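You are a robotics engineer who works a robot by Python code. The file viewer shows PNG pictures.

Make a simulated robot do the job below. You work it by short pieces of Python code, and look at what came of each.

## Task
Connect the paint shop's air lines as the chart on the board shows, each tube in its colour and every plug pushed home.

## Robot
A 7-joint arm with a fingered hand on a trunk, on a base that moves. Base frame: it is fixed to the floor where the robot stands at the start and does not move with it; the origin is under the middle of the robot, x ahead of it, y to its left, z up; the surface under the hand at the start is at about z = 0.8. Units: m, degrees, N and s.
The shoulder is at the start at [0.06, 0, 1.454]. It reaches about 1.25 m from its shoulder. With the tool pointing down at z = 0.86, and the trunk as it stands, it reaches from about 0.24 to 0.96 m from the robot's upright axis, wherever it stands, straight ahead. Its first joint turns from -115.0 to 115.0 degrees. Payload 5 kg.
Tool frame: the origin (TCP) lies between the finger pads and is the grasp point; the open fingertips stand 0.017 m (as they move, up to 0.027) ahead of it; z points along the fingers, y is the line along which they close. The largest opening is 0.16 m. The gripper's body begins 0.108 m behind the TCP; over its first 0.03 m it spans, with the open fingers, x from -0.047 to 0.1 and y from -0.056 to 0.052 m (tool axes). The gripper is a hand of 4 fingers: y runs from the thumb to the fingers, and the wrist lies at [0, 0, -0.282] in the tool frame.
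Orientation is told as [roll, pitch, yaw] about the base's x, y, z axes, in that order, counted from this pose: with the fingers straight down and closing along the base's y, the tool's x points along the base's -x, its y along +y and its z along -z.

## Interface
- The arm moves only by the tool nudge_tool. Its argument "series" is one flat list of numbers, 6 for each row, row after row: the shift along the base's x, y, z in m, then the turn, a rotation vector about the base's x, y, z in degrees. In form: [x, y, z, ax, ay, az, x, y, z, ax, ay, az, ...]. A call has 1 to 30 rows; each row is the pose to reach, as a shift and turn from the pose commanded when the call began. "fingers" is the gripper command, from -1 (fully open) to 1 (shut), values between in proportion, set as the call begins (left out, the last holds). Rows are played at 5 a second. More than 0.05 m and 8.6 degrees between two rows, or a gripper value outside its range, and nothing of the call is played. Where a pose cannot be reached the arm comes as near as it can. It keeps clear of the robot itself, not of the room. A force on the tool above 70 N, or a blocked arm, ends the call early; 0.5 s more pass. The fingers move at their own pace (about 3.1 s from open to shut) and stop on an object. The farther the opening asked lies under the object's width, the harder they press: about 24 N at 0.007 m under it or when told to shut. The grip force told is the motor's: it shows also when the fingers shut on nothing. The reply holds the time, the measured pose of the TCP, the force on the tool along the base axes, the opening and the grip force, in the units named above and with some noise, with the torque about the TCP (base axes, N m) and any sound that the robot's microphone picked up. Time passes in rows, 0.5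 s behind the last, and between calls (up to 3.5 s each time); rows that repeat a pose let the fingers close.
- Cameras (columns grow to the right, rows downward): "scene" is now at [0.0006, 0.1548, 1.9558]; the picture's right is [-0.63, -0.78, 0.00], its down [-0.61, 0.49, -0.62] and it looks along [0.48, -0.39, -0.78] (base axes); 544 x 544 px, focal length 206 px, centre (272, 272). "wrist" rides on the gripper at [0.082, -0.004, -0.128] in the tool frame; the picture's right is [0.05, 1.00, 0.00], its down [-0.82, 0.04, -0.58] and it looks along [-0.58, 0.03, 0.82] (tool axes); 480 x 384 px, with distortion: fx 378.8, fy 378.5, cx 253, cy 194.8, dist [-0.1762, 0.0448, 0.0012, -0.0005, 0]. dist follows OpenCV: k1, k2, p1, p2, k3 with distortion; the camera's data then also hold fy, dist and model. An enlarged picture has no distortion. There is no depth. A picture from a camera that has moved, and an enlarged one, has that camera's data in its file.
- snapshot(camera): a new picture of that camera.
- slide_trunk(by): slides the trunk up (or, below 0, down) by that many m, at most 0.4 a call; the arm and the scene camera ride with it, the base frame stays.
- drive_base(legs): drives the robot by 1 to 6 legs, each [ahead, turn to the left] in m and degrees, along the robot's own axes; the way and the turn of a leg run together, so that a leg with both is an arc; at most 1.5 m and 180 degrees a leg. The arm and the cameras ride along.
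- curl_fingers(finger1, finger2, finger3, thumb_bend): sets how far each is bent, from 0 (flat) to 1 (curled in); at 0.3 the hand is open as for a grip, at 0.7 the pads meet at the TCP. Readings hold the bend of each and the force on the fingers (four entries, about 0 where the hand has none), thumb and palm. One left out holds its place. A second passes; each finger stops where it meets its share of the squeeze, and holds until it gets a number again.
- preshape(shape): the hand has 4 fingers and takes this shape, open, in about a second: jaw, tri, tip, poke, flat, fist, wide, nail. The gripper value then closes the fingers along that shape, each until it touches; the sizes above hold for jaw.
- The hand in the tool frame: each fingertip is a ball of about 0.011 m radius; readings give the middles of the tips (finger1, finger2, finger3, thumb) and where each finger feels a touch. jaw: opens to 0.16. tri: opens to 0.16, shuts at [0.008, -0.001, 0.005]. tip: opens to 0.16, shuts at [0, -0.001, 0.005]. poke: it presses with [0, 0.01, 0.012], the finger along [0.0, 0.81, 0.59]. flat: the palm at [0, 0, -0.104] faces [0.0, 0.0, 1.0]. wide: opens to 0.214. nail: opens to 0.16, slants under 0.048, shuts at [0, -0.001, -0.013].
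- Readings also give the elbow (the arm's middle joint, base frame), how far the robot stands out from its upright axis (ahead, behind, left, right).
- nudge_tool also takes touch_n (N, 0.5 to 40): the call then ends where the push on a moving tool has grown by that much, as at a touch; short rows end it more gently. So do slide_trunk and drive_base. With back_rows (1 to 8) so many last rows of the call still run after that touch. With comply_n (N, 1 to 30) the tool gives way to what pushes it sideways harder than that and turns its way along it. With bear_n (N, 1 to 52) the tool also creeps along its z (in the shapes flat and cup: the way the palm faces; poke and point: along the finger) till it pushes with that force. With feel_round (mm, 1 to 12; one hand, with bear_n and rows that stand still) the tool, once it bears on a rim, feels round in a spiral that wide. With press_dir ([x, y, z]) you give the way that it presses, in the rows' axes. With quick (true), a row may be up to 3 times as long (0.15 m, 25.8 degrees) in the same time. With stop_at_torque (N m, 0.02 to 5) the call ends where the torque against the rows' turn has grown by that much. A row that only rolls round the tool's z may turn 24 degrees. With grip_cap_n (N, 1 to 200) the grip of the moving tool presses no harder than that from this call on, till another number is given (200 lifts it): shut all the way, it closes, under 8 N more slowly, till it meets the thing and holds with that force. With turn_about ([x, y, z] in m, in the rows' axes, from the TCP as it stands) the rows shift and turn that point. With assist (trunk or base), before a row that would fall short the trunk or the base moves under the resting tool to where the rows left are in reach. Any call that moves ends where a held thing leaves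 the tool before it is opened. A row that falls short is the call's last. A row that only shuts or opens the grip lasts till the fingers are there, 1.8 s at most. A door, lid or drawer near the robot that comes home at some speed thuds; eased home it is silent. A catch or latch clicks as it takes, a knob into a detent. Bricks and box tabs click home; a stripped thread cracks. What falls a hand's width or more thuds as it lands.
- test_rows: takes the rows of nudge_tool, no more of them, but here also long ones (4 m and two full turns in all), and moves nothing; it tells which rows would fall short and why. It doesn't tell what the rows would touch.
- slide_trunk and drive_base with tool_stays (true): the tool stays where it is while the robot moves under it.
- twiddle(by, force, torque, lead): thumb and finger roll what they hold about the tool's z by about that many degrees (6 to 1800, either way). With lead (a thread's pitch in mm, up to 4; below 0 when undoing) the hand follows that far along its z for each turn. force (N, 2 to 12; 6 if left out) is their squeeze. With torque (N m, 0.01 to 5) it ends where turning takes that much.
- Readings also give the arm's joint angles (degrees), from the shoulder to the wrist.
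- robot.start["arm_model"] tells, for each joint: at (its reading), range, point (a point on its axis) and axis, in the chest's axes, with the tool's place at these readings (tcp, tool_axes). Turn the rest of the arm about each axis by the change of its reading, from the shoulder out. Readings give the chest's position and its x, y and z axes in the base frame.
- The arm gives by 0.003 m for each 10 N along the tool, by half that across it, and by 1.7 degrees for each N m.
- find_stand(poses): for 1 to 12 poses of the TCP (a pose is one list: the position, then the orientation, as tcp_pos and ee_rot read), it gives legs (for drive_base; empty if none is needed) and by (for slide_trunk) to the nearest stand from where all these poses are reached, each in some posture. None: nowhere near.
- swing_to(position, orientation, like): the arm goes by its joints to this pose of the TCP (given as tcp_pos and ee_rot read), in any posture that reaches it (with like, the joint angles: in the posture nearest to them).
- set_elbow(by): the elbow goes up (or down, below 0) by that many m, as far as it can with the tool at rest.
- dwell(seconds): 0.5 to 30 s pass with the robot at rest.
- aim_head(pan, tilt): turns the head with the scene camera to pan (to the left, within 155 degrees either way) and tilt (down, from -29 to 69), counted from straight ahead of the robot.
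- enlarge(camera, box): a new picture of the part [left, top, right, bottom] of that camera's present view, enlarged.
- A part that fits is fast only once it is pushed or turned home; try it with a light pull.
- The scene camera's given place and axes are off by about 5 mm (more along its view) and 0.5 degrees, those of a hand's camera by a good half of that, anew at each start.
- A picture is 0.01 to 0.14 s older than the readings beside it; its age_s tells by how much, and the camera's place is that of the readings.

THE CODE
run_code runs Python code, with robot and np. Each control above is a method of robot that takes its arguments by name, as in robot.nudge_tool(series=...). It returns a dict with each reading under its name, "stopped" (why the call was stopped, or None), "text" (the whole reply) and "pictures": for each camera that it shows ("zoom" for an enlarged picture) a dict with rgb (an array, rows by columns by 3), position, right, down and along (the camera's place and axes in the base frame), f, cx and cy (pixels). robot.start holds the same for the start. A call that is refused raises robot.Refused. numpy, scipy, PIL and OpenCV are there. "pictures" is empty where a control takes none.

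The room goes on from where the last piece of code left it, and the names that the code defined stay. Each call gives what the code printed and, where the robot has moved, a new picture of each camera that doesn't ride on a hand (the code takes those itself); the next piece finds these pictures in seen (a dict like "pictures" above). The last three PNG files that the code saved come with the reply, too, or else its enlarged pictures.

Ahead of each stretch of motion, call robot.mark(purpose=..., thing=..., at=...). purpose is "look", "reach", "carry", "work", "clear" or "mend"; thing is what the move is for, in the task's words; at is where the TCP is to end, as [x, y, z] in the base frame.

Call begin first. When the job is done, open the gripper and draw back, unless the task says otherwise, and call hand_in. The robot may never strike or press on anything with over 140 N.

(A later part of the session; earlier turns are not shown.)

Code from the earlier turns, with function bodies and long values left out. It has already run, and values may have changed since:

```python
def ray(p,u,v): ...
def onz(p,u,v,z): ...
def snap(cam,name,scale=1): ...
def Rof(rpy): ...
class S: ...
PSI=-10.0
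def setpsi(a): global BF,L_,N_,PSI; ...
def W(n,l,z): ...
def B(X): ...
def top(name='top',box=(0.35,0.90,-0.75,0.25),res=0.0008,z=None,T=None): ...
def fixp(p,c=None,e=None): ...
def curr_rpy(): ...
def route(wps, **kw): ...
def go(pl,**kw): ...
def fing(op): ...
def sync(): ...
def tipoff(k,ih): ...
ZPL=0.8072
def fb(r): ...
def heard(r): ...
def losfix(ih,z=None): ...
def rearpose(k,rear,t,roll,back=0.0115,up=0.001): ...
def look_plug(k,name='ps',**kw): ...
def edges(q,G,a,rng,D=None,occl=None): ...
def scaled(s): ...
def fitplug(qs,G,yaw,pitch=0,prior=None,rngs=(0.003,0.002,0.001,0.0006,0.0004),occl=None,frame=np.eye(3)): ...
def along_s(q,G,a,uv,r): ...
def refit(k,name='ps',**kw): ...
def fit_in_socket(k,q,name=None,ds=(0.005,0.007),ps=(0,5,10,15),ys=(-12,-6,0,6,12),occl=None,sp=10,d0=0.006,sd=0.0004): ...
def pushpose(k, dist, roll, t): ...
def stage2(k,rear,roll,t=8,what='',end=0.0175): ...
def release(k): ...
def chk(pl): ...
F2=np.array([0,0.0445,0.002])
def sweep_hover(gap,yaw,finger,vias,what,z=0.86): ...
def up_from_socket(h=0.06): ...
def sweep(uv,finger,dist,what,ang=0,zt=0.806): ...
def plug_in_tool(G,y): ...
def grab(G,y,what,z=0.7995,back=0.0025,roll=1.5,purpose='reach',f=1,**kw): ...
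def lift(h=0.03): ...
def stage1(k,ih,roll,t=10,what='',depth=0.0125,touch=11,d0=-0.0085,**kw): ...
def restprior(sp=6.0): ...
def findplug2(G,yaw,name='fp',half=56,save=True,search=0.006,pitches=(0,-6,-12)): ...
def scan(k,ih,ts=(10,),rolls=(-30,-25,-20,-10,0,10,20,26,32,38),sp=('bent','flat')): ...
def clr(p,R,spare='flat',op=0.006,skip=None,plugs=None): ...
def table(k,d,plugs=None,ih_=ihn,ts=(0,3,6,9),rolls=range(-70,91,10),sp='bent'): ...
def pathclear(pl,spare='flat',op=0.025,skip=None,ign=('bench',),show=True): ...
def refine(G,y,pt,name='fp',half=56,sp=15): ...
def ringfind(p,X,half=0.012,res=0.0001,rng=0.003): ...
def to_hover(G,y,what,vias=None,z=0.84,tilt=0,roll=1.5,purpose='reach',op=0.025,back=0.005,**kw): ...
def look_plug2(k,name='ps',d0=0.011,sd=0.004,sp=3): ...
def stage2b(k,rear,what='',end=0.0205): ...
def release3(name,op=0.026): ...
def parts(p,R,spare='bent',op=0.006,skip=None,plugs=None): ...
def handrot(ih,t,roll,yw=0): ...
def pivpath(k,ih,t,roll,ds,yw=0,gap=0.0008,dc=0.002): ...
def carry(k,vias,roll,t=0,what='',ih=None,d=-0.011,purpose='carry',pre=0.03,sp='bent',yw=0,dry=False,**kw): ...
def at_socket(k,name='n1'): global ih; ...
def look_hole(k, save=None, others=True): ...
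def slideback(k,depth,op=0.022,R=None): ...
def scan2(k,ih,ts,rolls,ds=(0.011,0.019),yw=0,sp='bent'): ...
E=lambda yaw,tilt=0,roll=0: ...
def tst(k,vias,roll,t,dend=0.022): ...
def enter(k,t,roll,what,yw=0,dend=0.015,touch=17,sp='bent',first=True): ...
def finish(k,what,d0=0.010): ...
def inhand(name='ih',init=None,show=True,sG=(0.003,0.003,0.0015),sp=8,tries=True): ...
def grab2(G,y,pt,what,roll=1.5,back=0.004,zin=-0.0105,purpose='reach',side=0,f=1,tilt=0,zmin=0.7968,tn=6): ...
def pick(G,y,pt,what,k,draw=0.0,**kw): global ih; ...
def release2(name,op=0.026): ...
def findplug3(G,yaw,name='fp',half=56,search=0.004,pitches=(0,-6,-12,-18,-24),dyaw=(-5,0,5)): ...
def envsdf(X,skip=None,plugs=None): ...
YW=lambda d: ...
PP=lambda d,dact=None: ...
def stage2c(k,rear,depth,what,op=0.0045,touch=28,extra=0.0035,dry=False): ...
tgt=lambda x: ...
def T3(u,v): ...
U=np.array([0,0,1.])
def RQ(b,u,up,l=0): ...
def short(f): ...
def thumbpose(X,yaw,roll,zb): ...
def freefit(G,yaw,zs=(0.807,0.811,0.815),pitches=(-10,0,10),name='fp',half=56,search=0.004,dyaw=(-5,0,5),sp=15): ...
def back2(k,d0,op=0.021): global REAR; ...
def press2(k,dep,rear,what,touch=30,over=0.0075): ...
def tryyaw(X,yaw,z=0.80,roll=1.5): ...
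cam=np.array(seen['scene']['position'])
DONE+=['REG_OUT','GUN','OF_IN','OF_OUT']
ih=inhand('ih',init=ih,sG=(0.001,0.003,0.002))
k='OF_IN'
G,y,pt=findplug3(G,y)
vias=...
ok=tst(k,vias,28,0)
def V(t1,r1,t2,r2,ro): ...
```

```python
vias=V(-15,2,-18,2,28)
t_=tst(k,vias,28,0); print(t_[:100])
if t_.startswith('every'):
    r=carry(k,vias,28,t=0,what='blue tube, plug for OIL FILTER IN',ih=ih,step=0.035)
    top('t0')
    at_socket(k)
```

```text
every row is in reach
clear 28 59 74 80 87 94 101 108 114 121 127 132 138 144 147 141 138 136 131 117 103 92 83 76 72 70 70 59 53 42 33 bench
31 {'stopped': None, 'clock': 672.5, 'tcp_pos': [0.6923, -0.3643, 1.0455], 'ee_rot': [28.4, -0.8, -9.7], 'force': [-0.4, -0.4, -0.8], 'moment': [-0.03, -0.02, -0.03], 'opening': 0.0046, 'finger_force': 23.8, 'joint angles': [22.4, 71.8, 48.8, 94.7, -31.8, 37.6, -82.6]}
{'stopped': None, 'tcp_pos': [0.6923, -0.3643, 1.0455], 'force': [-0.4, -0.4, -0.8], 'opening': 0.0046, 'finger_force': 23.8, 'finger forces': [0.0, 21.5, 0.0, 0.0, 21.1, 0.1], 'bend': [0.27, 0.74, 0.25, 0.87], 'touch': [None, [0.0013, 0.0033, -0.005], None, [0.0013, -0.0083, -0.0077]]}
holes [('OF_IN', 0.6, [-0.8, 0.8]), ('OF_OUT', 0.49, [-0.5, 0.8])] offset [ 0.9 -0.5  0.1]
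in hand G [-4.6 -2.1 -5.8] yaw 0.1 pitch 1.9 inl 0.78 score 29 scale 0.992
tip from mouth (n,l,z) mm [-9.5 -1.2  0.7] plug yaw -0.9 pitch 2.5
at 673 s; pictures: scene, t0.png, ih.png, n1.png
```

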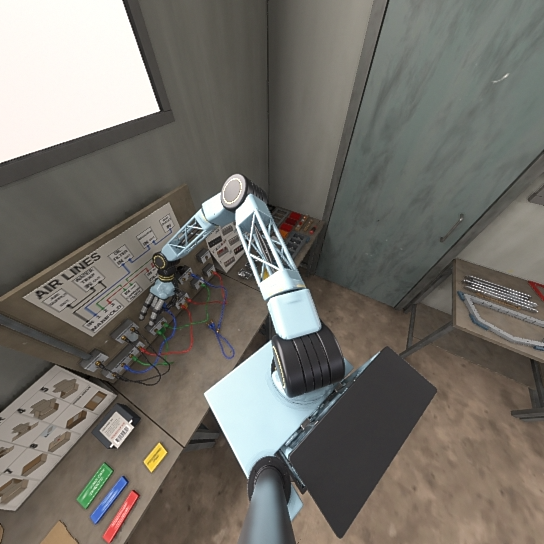

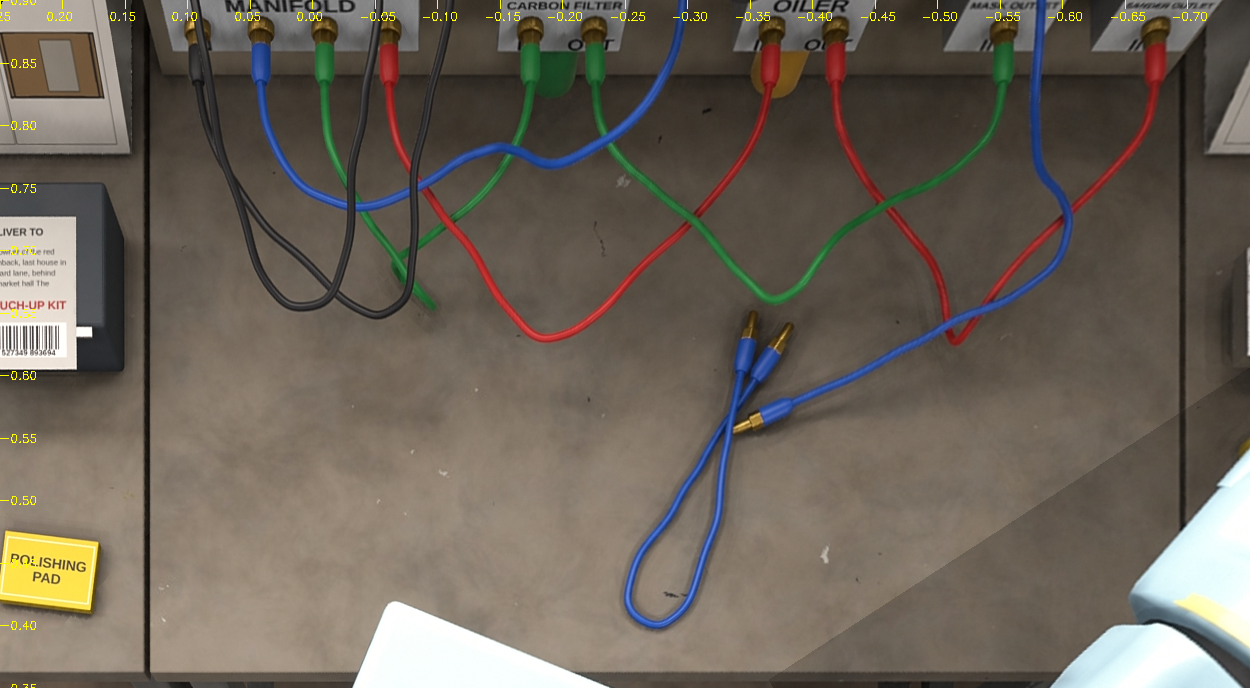

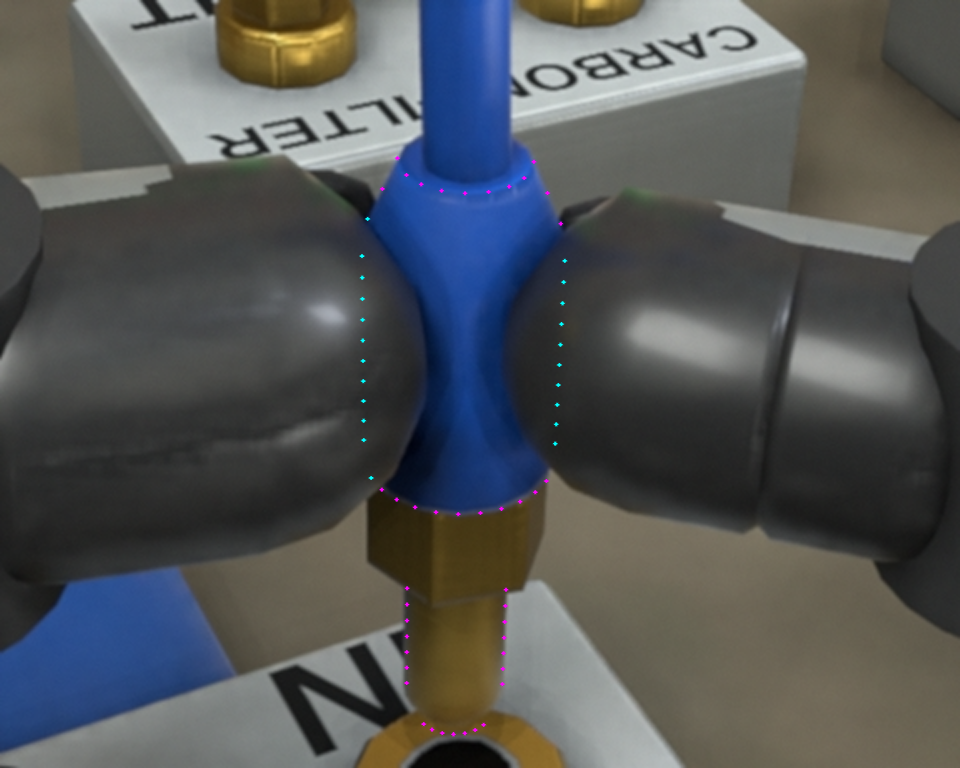

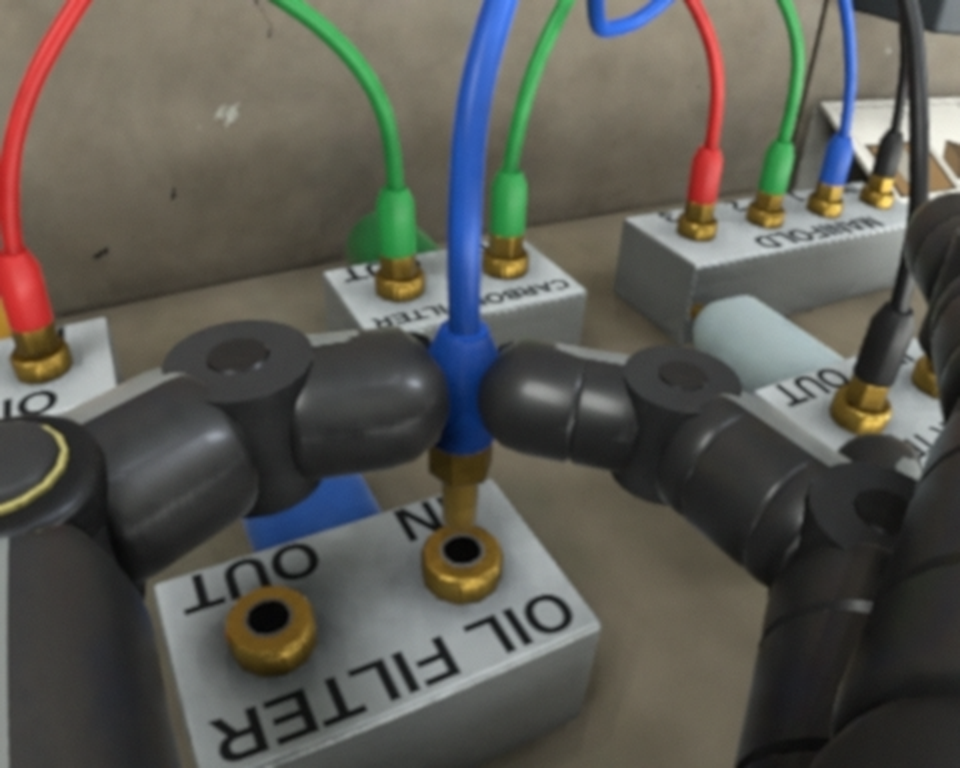

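```python
for z,pt_ in ((-0.0065,0.0),(-0.007,-0.6),(-0.0058,1.0)):
    ih_=inhand('ih',init=(np.array([-0.0040,-0.0021,z]),0.0,pt_),sG=(0.0007,0.003,0.0005),sp=1.5,tries=False)
    tipoff(k,ih_)
ih=inhand('ih',init=(np.array([-0.0040,-0.0021,-0.0065]),0.0,0.0),sG=(0.0007,0.003,0.0005),sp=1.5,tries=False)
```

```text
in hand G [-4.3 -2.1 -6.2] yaw 0.1 pitch 1.7 inl 0.78 score 29 scale 0.988
tip from mouth (n,l,z) mm [-9.7 -1.3  0.9] plug yaw -0.8 pitch 2.4
in hand G [-4.1 -2.1 -6.5] yaw 0.1 pitch 1.5 inl 0.76 score 28 scale 0.985
tip from mouth (n,l,z) mm [-10.   -1.4   1.1] plug yaw -0.7 pitch 2.2
in hand G [-4.7 -2.1 -5.7] yaw 0.1 pitch 2.1 inl 0.81 score 30 scale 0.993
tip from mouth (n,l,z) mm [-9.4 -1.2  0.7] plug yaw -1.0 pitch 2.7
in hand G [-4.3 -2.1 -6.2] yaw 0.0 pitch 1.7 inl 0.83 score 31 scale 0.988
at 673 s; pictures: ih.png
```

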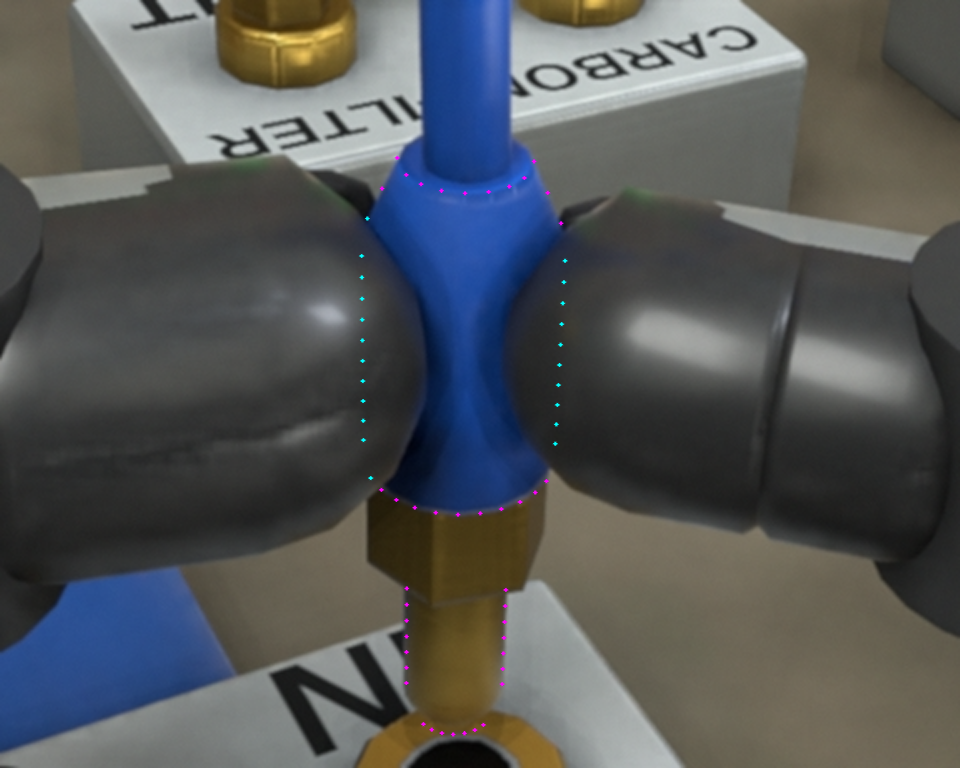

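```python
ih=(np.array([-0.0043,-0.0021,-0.0062]),0.0,0.8)
r=enter(k,0.5,28,'blue plug into OIL FILTER IN',dend=0.0245,touch=25)
```

```text
holes [('OF_IN', 0.45, [-0.3, 0.4]), ('OF_OUT', 0.51, [0.1, 0.3])] offset [ 0.8  0.1 -0.3]
tip from mouth (n,l,z) mm [-5.1 -0.   1. ] plug yaw -0.6 pitch 0.8
clear 27 26 23 22 20 19 18 17 17 15 13 11 9 7 board
{'stopped': None, 'tcp_pos': [0.7076, -0.3656, 1.0441], 'force': [-1.3, 0.4, 0.8], 'opening': 0.0046, 'finger_force': 24.1, 'finger forces': [0.1, 22.2, 0.1, 0.1, 21.8, 0.0], 'bend': [0.27, 0.74, 0.25, 0.87], 'touch': [None, [0.0009, 0.0033, -0.0056], None, [0.0008, -0.0078, -0.0064]]}
{'stopped': None, 'tcp_pos': [0.7203, -0.369, 1.0459], 'force': [-17.7, 3.2, 3.6], 'opening': 0.0045, 'finger_force': 23.6, 'finger forces': [0.1, 23.5, 0.0, 0.1, 20.8, 0.0], 'bend': [0.27, 0.74, 0.25, 0.59], 'touch': [None, [-0.0013, 0.0033, -0.0051], None, [0.0011, -0.0085, -0.0066]]}
['heard: snap']
at 677 s; pictures: scene, n2.png
```

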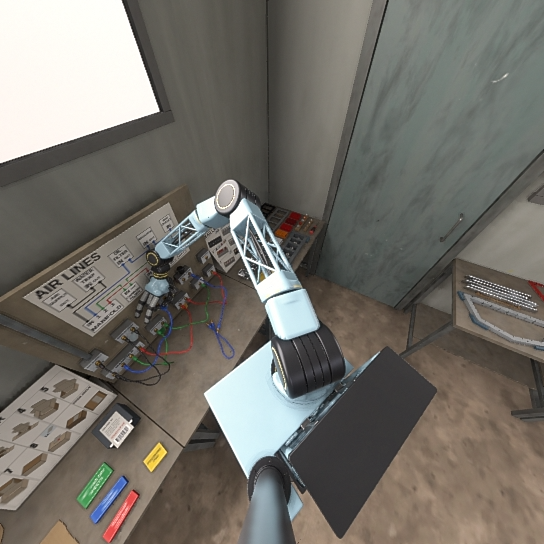

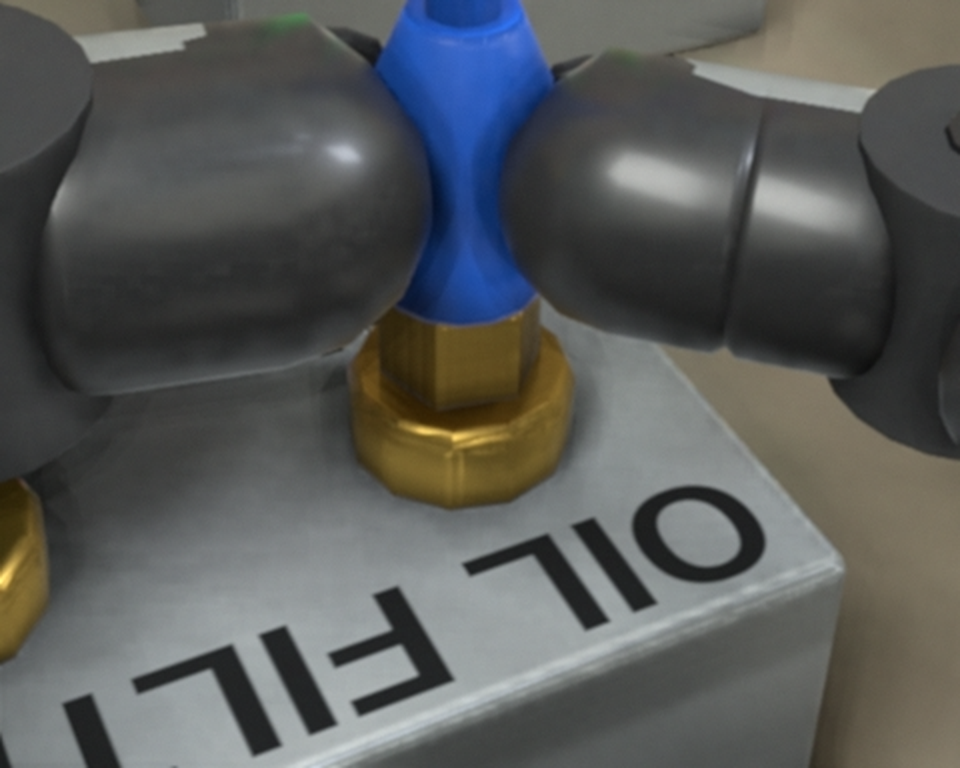

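```python
DONE.append('OF_IN')
release2('blue plug in OIL FILTER IN')
sync()
p1,e1=thumbpose(W(0.596,-0.352,0.81),0,24,0.834)
vias=[(W(0.68,-0.27,1.09),E(0,0,26)),(W(0.585,-0.305,1.01),E(0,0,24)),(p1+U*0.06-N_*0.008,e1)]
pl=route(vias+[(p1,e1)],step=0.04,astep=8.3,blend=0.03)
ok=chk(pl); print(len(pl),ok); pathclear(pl,'flat',0.05)
R=Rof(e1)
for nm,q in (('f2',F2),('f1',np.array([0.03,0.123,-0.012])),('f3',np.array([-0.03,0.123,-0.012]))): print(nm,B(p1+R@q))
if ok:
    robot.mark(purpose='reach',thing='blue tube, to part its two plugs',at=list(map(float,p1)))
    r=go(pl,fingers=fing(0.066))
    sync(); q=snap('wrist','n1',2)
    top('t0')
```

```text
{'stopped': None, 'tcp_pos': [0.7109, -0.3806, 1.0734], 'force': [0.4, -0.2, -0.2], 'opening': 0.0259, 'finger_force': 0.0, 'finger forces': [0.0, 0.0, 0.1, 0.0, 0.1, 0.1], 'bend': [0.05, 0.69, 0.04, 0.53], 'touch': None}
11 True
clear 32 53 71 83 102 108 107 105 111 101 97 board
f2 [ 0.596  -0.27    0.8793]
f1 [ 0.566  -0.204   0.9241]
f3 [ 0.626  -0.204   0.9241]
{'stopped': None, 'clock': 681.1, 'tcp_pos': [0.5356, -0.4072, 0.8635], 'ee_rot': [24.4, -0.1, -9.4], 'force': [0.1, -0.3, -0.2], 'moment': [0.0, -0.01, -0.04], 'opening': 0.0661, 'finger_force': 0.3, 'joint angles': [25.8, 79.5, 33.1, 103.8, -42.0, 19.6, -84.6]}
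at 681 s; pictures: scene, n1.png, t0.png
```

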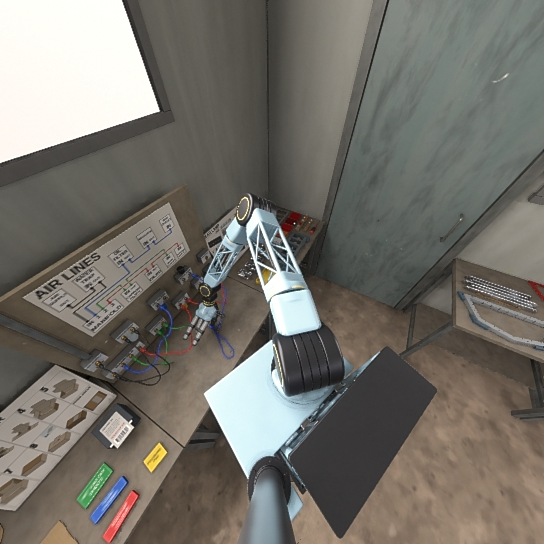

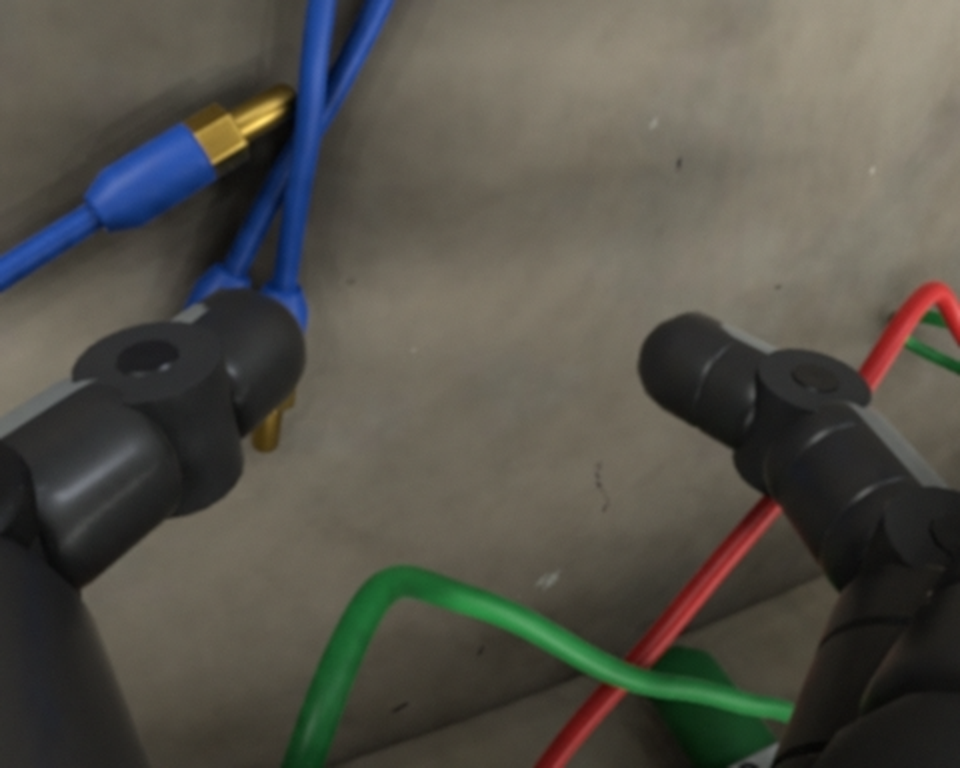

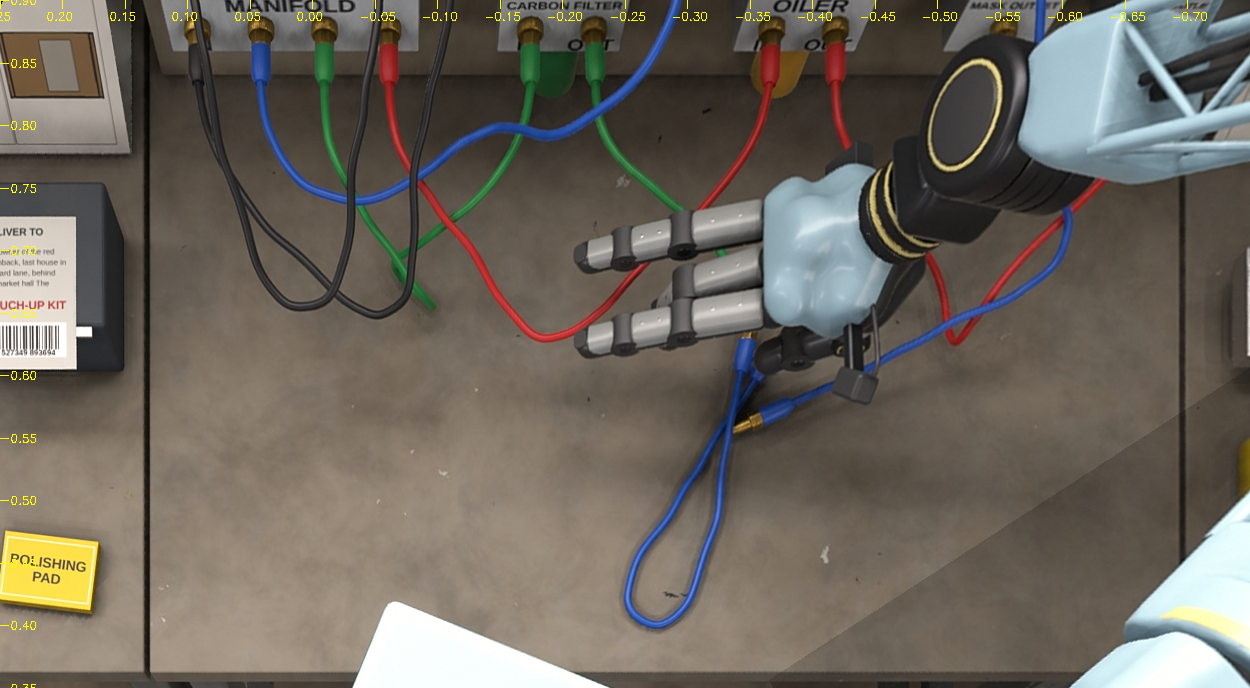

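```python
base=fixp(sync())
def tri2(u,v,tu,tv):
    o=np.array(base['position']); d=ray(base,u/2,v/2); d=d[1] if isinstance(d,tuple) else d; d=d/np.linalg.norm(d)
    X=T3(tu,tv); e_=X-cam; e_/=np.linalg.norm(e_)
    t=np.linalg.lstsq(np.c_[d,-e_],cam-o,rcond=None)[0]
    return B(o+d*t[0]).round(4),B(cam+e_*t[1]).round(4)
print('green apex',tri2(400,577,775,298))
for nm,u,v,tu,tv in [('a1 rear',286,290,741,373),('a1 tip',265,445,753,314),('a2 rear',236,272,757,380),('B2 tip',290,97,735,430),('B2 rear',92,212,794,404)]:
    print(nm,tri2(u,v,tu,tv),B(onz(base,u/2,v/2,0.8075)).round(4),B(T3(tu,tv)).round(4))
print('a2 tip',B(T3(791,325)))
```

```text
green apex (array([ 0.6088, -0.3421,  0.9004]), array([ 0.6115, -0.3455,  0.9027]))
a1 rear (array([ 0.6014, -0.342 ,  0.8129]), array([ 0.5994, -0.3417,  0.8119])) [ 0.6042 -0.3412  0.8075] [ 0.6016 -0.3428  0.8072]
a1 tip (array([ 0.6484, -0.3526,  0.8101]), array([ 0.6476, -0.3518,  0.8095])) [ 0.6505 -0.3524  0.8075] [ 0.6488 -0.3524  0.8072]
a2 rear (array([ 0.5925, -0.3533,  0.8174]), array([ 0.5915, -0.3532,  0.8169])) [ 0.5972 -0.3526  0.8075] [ 0.596  -0.3556  0.8072]
B2 tip (array([ 0.5565, -0.3365,  0.8106]), array([ 0.5548, -0.3374,  0.81  ])) [ 0.5572 -0.336   0.8075] [ 0.556  -0.338   0.8072]
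B2 rear (array([ 0.5712, -0.3798,  0.8242]), array([ 0.5694, -0.3808,  0.8236])) [ 0.5773 -0.3815  0.8075] [ 0.5768 -0.3852  0.8072]
a2 tip [ 0.64   -0.3828  0.8072]
at 681 s; pictures: none, as the robot has not moved
```

```python
print('red apex',tri2(935,292,547,339), tri2(870,380,600,310),tri2(640,668,698,215))
path=[((0.6225,-0.358),0.822,0,24),((0.6225,-0.358),0.8112,0,24),((0.622,-0.349),0.8103,1,24),((0.616,-0.332),0.8090,6,24),((0.590,-0.302),0.8050,20,21),((0.550,-0.262),0.8043,36,16),((0.510,-0.195),0.8040,50,12),((0.462,-0.145),0.8040,60,10)]
wps=[thumbpose(W(n,l,0.81),yw_,ro_,zb) for (n,l),zb,yw_,ro_ in path]
for p_,e_ in wps:
    R=Rof(e_); print([B(p_+R@q).round(3).tolist() for q in (F2,np.array([0,0.072,-0.045]),np.array([-0.03,0.123,-0.012]))])
pl=route(wps,step=0.012,astep=5,blend=0.004); print(len(pl),chk(pl))
```

```text
red apex (array([ 0.5994, -0.1818,  0.8703]), array([ 0.5979, -0.1815,  0.8696])) (array([ 0.6105, -0.2192,  0.8845]), array([ 0.6117, -0.2195,  0.8852])) (array([ 0.6686, -0.2846,  0.8991]), array([ 0.6726, -0.2891,  0.9023]))
[[0.622, -0.276, 0.867], [0.622, -0.27, 0.921], [0.653, -0.21, 0.912]]
[[0.622, -0.276, 0.857], [0.622, -0.27, 0.911], [0.653, -0.21, 0.901]]
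[[0.621, -0.267, 0.856], [0.62, -0.261, 0.91], [0.649, -0.2, 0.9]]
[[0.607, -0.25, 0.854], [0.607, -0.244, 0.908], [0.63, -0.182, 0.899]]
[[0.561, -0.223, 0.846], [0.558, -0.215, 0.9], [0.566, -0.149, 0.887]]
[[0.499, -0.192, 0.838], [0.492, -0.182, 0.891], [0.482, -0.117, 0.873]]
[[0.443, -0.139, 0.832], [0.43, -0.128, 0.883], [0.406, -0.068, 0.862]]
[[0.386, -0.101, 0.828], [0.369, -0.092, 0.88], [0.336, -0.038, 0.856]]
28 True
at 681 s; pictures: scene
```

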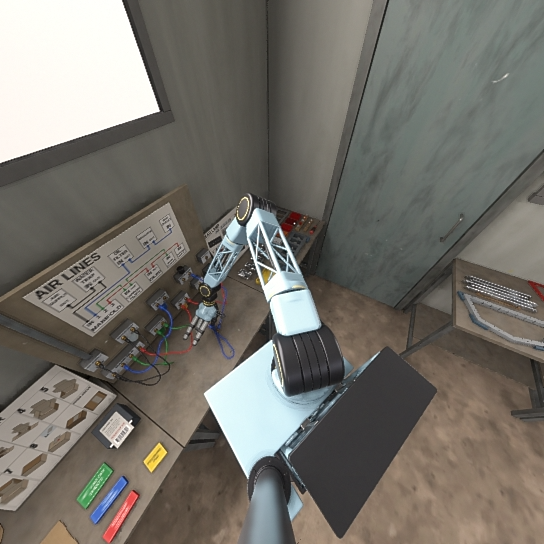

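```python
path=[((0.615,-0.357),0.826,0,24),((0.6225,-0.358),0.818,0,24),((0.6225,-0.358),0.8112,0,24),((0.622,-0.349),0.8103,3,25),((0.616,-0.332),0.8092,14,26),((0.592,-0.300),0.8050,28,24)]
sync()
wps=[thumbpose(W(n,l,0.81),yw_,ro_,zb) for (n,l),zb,yw_,ro_ in path]
pl=route(wps,step=0.006,astep=4,blend=0.002); print(len(pl),chk(pl))
robot.mark(purpose='work',thing='blue tube, to part its two plugs',at=list(map(float,wps[-1][0])))
r=go(pl,touch_n=10,verbose=False); print(fb(r))
sync(); q=snap('wrist','n1',2)
top('t0')
```

```text
20 True
{'stopped': None, 'tcp_pos': [0.5175, -0.3551, 0.837], 'force': [-0.7, -3.1, 0.9], 'opening': 0.066, 'finger_force': 0.1, 'finger forces': [0.1, 0.1, 0.1, 0.0, 0.1, 0.0], 'bend': [0.01, 0.54, 0.01, 0.46], 'touch': None}
at 686 s; pictures: scene, n1.png, t0.png
```

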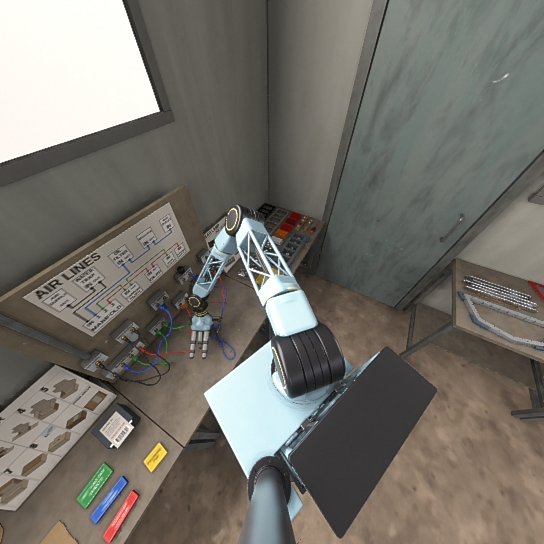

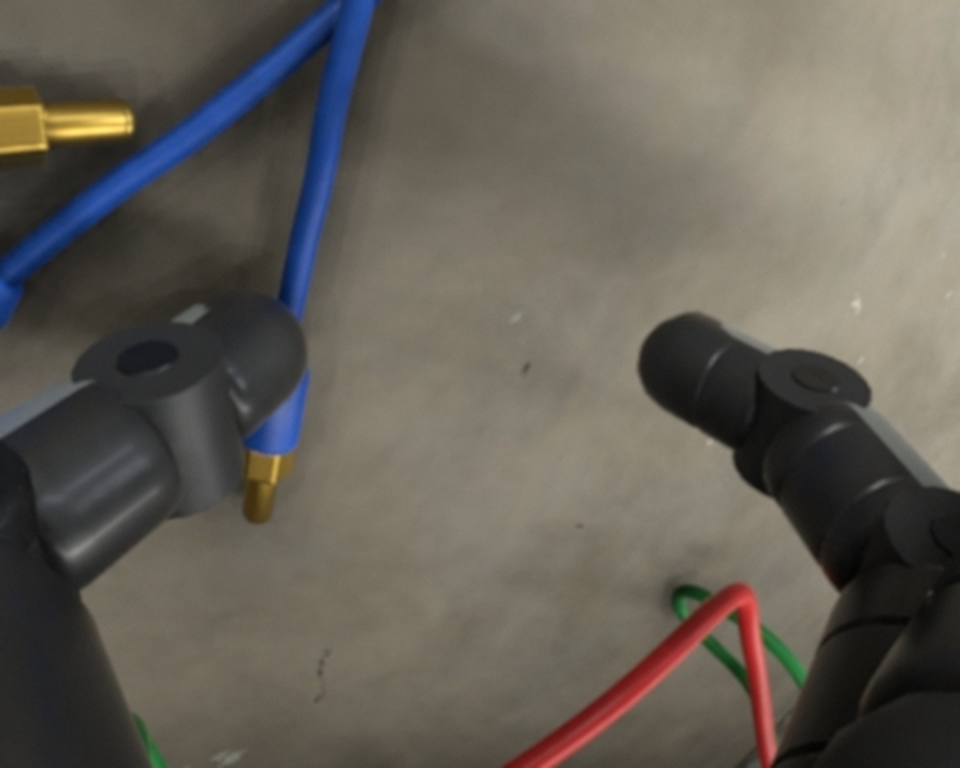

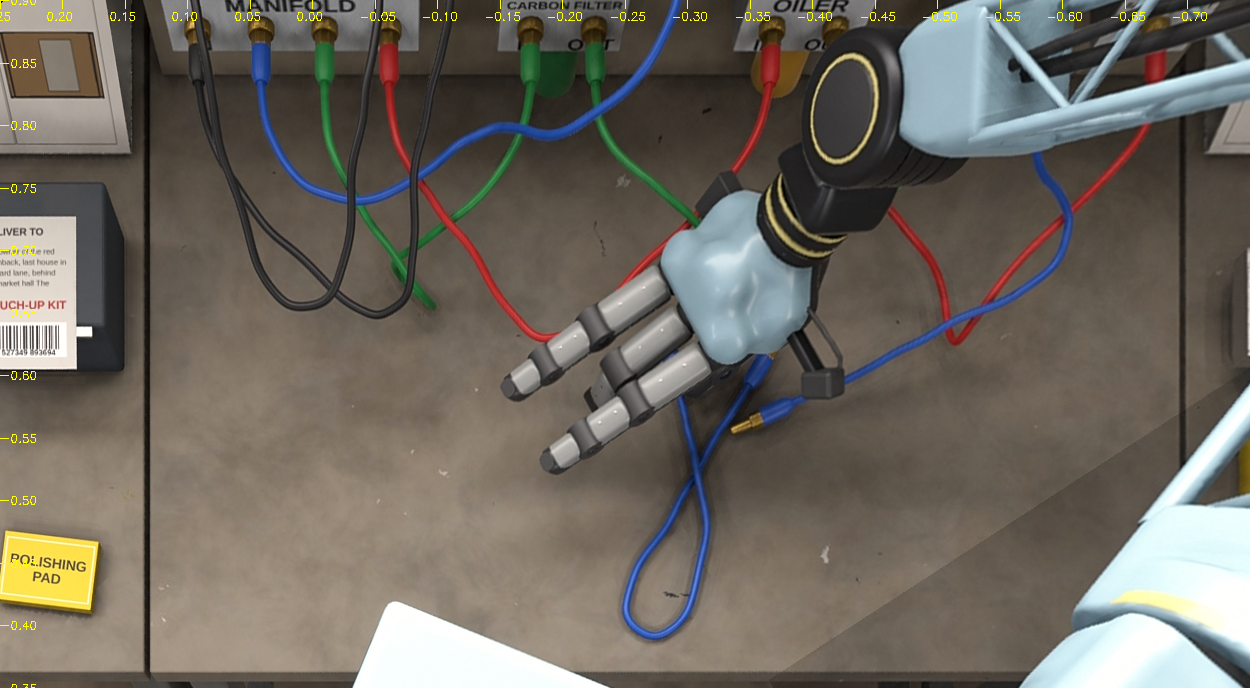

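```python
path=[((0.556,-0.290),0.8045,30,20),((0.525,-0.245),0.8042,40,15),((0.495,-0.190),0.8040,52,12),((0.455,-0.145),0.8040,62,10)]
sync()
wps=[thumbpose(W(n,l,0.81),yw_,ro_,zb) for (n,l),zb,yw_,ro_ in path]
pl=route(wps,step=0.013,astep=5,blend=0.015); print(len(pl),chk(pl))
robot.mark(purpose='work',thing='blue tube, to part its two plugs',at=list(map(float,wps[-1][0])))
r=go(pl,verbose=False); print(fb(r),heard(r))
sync(); q=snap('wrist','n1',2)
top('t0')
```

```text
18 True
{'stopped': None, 'tcp_pos': [0.3888, -0.1895, 0.8247], 'force': [-0.6, -0.5, 0.9], 'opening': 0.0658, 'finger_force': 0.1, 'finger forces': [0.1, 0.1, 0.0, 0.0, 0.1, 0.0], 'bend': [0.01, 0.54, 0.01, 0.5], 'touch': None} None
at 691 s; pictures: scene, n1.png, t0.png
```

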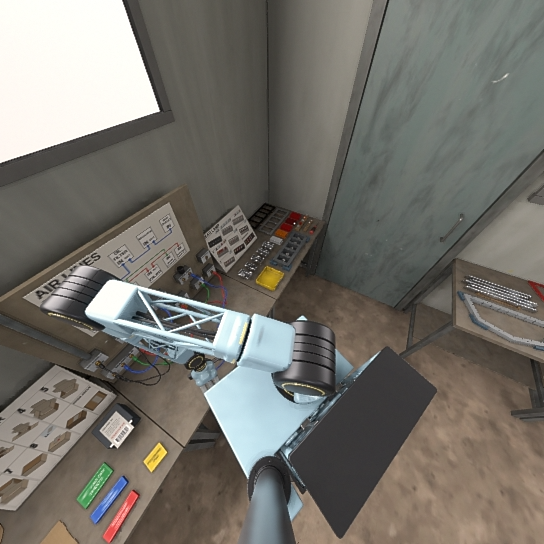

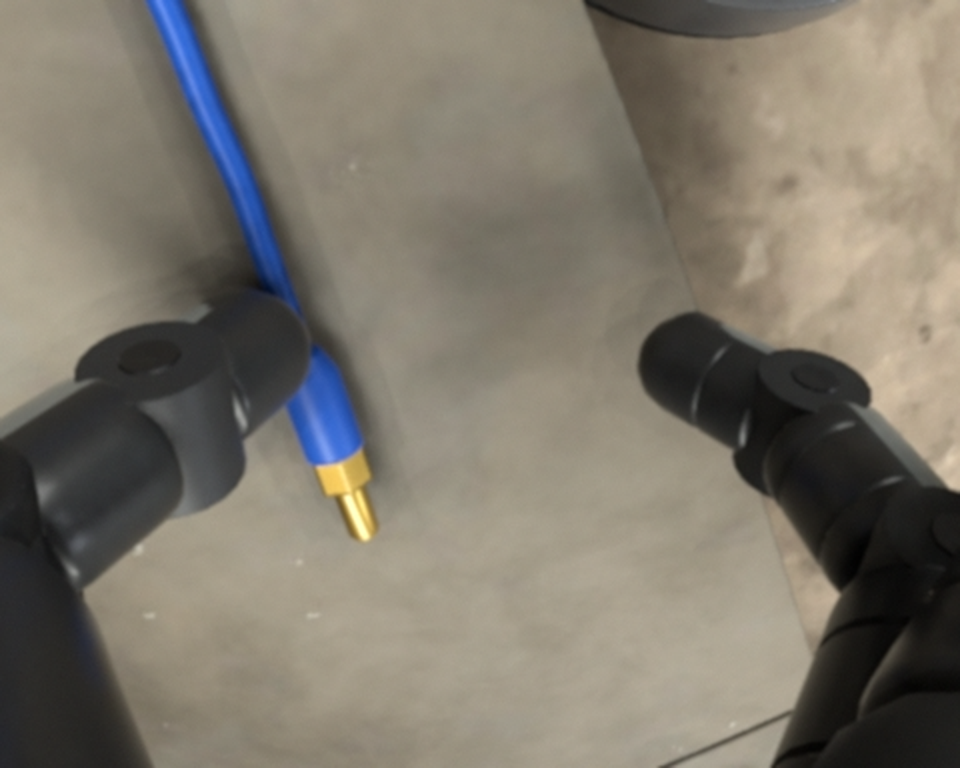

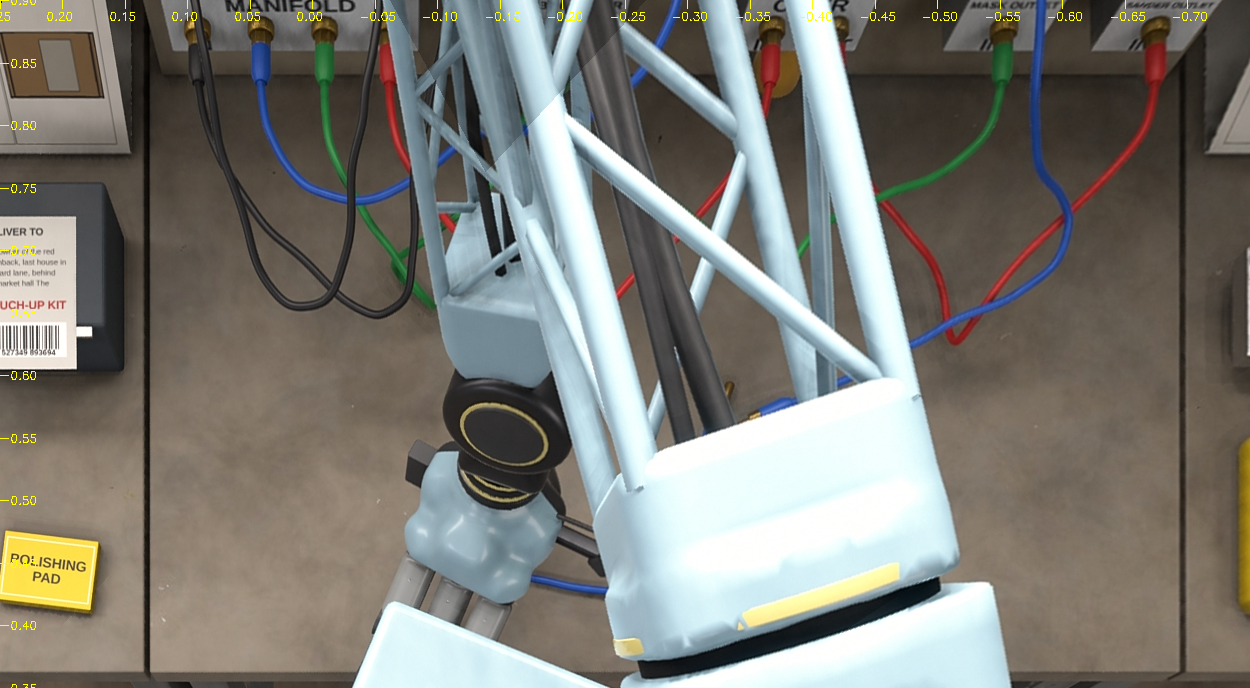

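```python
base=fixp(sync())
G=onz(base,325/2,412/2,ZPL); tip=onz(base,363/2,535/2,ZPL)
y=np.degrees(np.arctan2(*(tip-G)[1::-1])); print(B(G),y-PSI)
k='OF_OUT'
to_hover(G,y,'blue tube, plug for OIL FILTER OUT',vias=[(S.p+U*0.016+(W(0.003,0,0)-W(0,0,0)),curr_rpy())],z=0.835,roll=2)
G,y,pt=findplug3(G,y,search=0.006)
```

```text
[ 0.4555 -0.1192  0.8072] 70.47929007155415
clear 221 203 194 196 plugCF_IN
4 {'stopped': None, 'clock': 691.8, 'tcp_pos': [0.4235, -0.1931, 0.8363], 'ee_rot': [2.3, -0.4, 61.3], 'force': [0.3, -0.2, -0.8], 'moment': [0.0, 0.03, -0.01], 'opening': 0.0297, 'finger_force': 0.0, 'joint angles': [-53.2, 72.7, -13.9, 122.8, -48.8, -20.4, -87.3]}
plug [ 0.4666 -0.1201  0.8138] yaw 78.4 pitch -17.0 inl 0.83 score 5
at 692 s; pictures: scene, n1.png, fp.png
```

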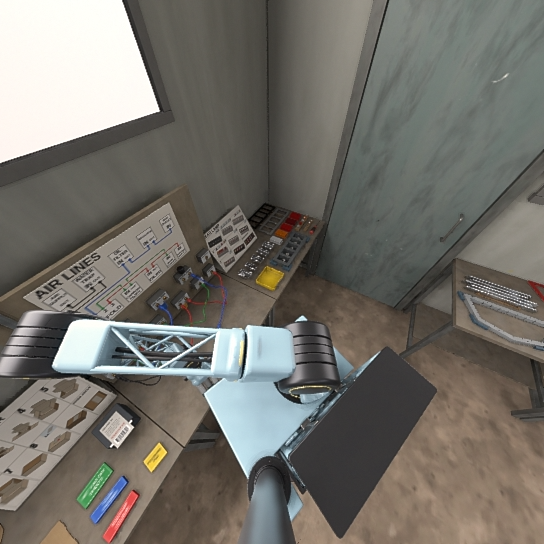

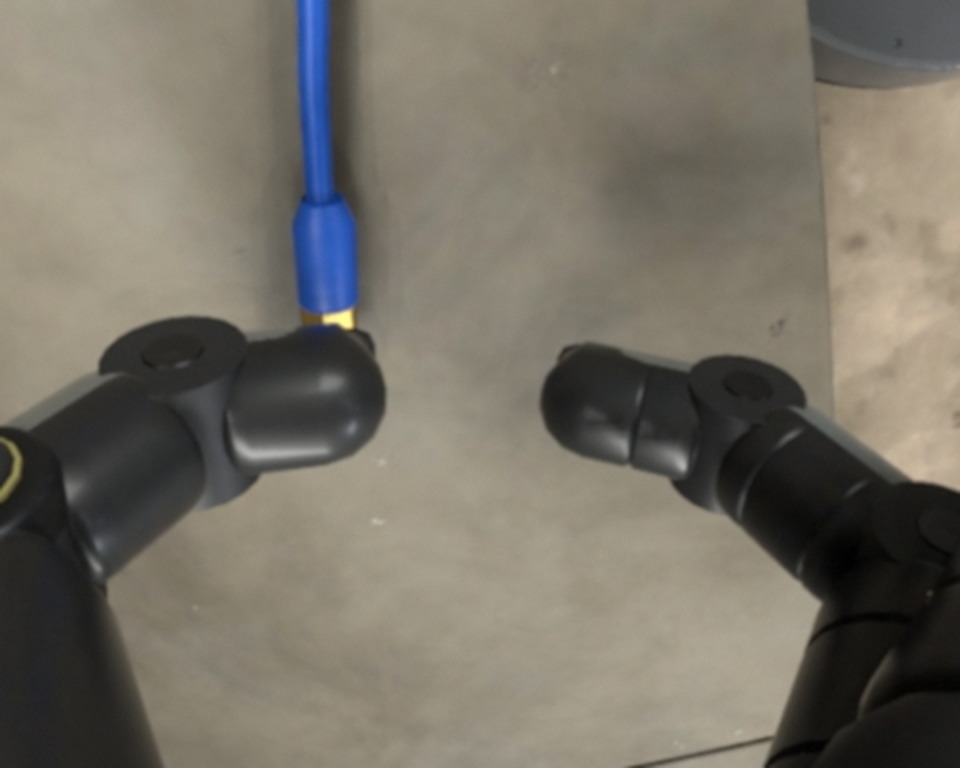

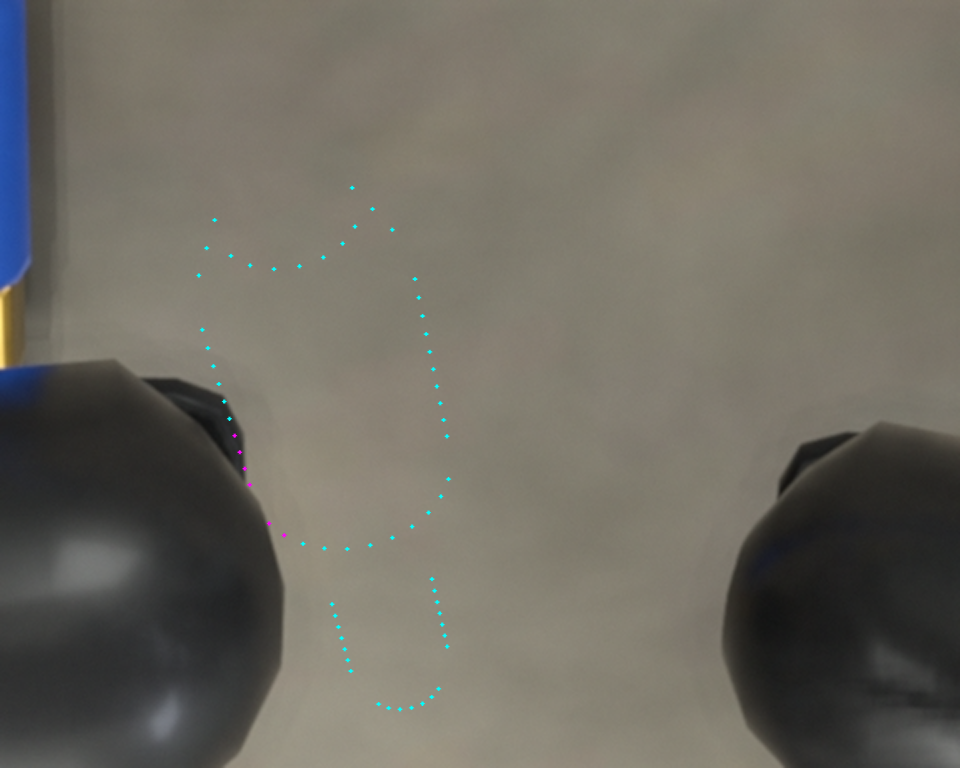

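```python
base=fixp(sync())
G=onz(base,326/2,258/2,ZPL); rr=onz(base,320/2,198/2,ZPL); ff=onz(base,329/2,318/2,ZPL)
y=np.degrees(np.arctan2(*(ff-rr)[1::-1])); print(B(G),y-PSI)
G,y,pt=findplug3(G,y,search=0.004,pitches=(0,-6))
```

```text
[ 0.4797 -0.1393  0.8072] 70.26565596742145
plug [ 0.4829 -0.1362  0.8106] yaw 79.1 pitch 29.6 inl 1.00 score 8
at 694 s; pictures: fp.png
```

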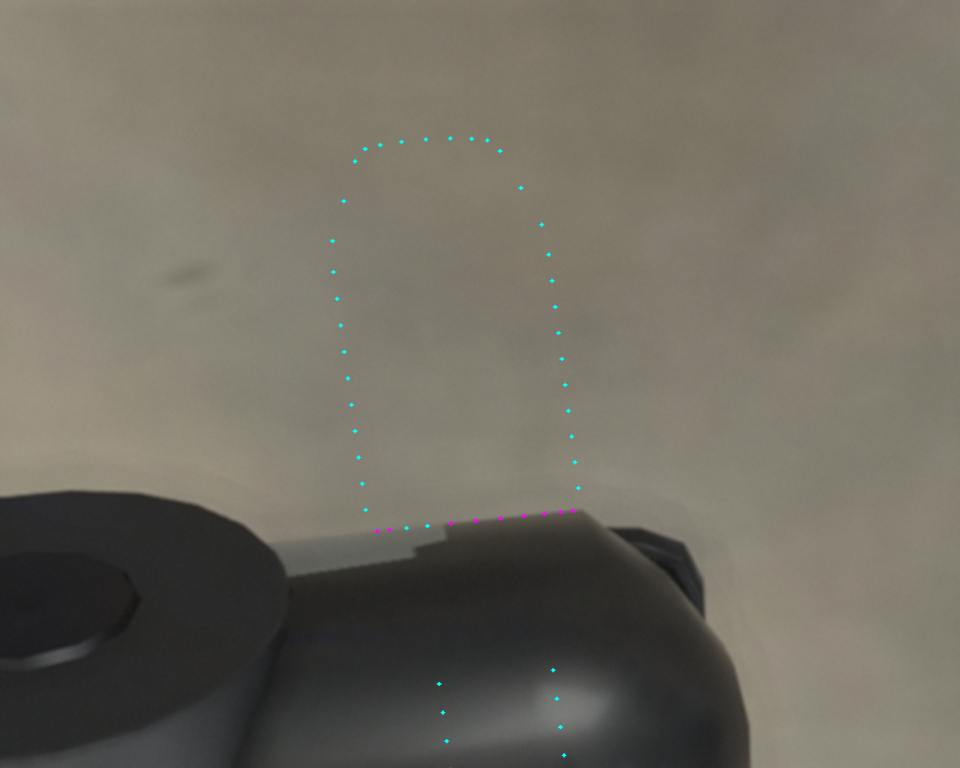

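```python
snap('wrist','n1',2)
top('t0')
```

```text
at 694 s; pictures: n1.png, t0.png
```

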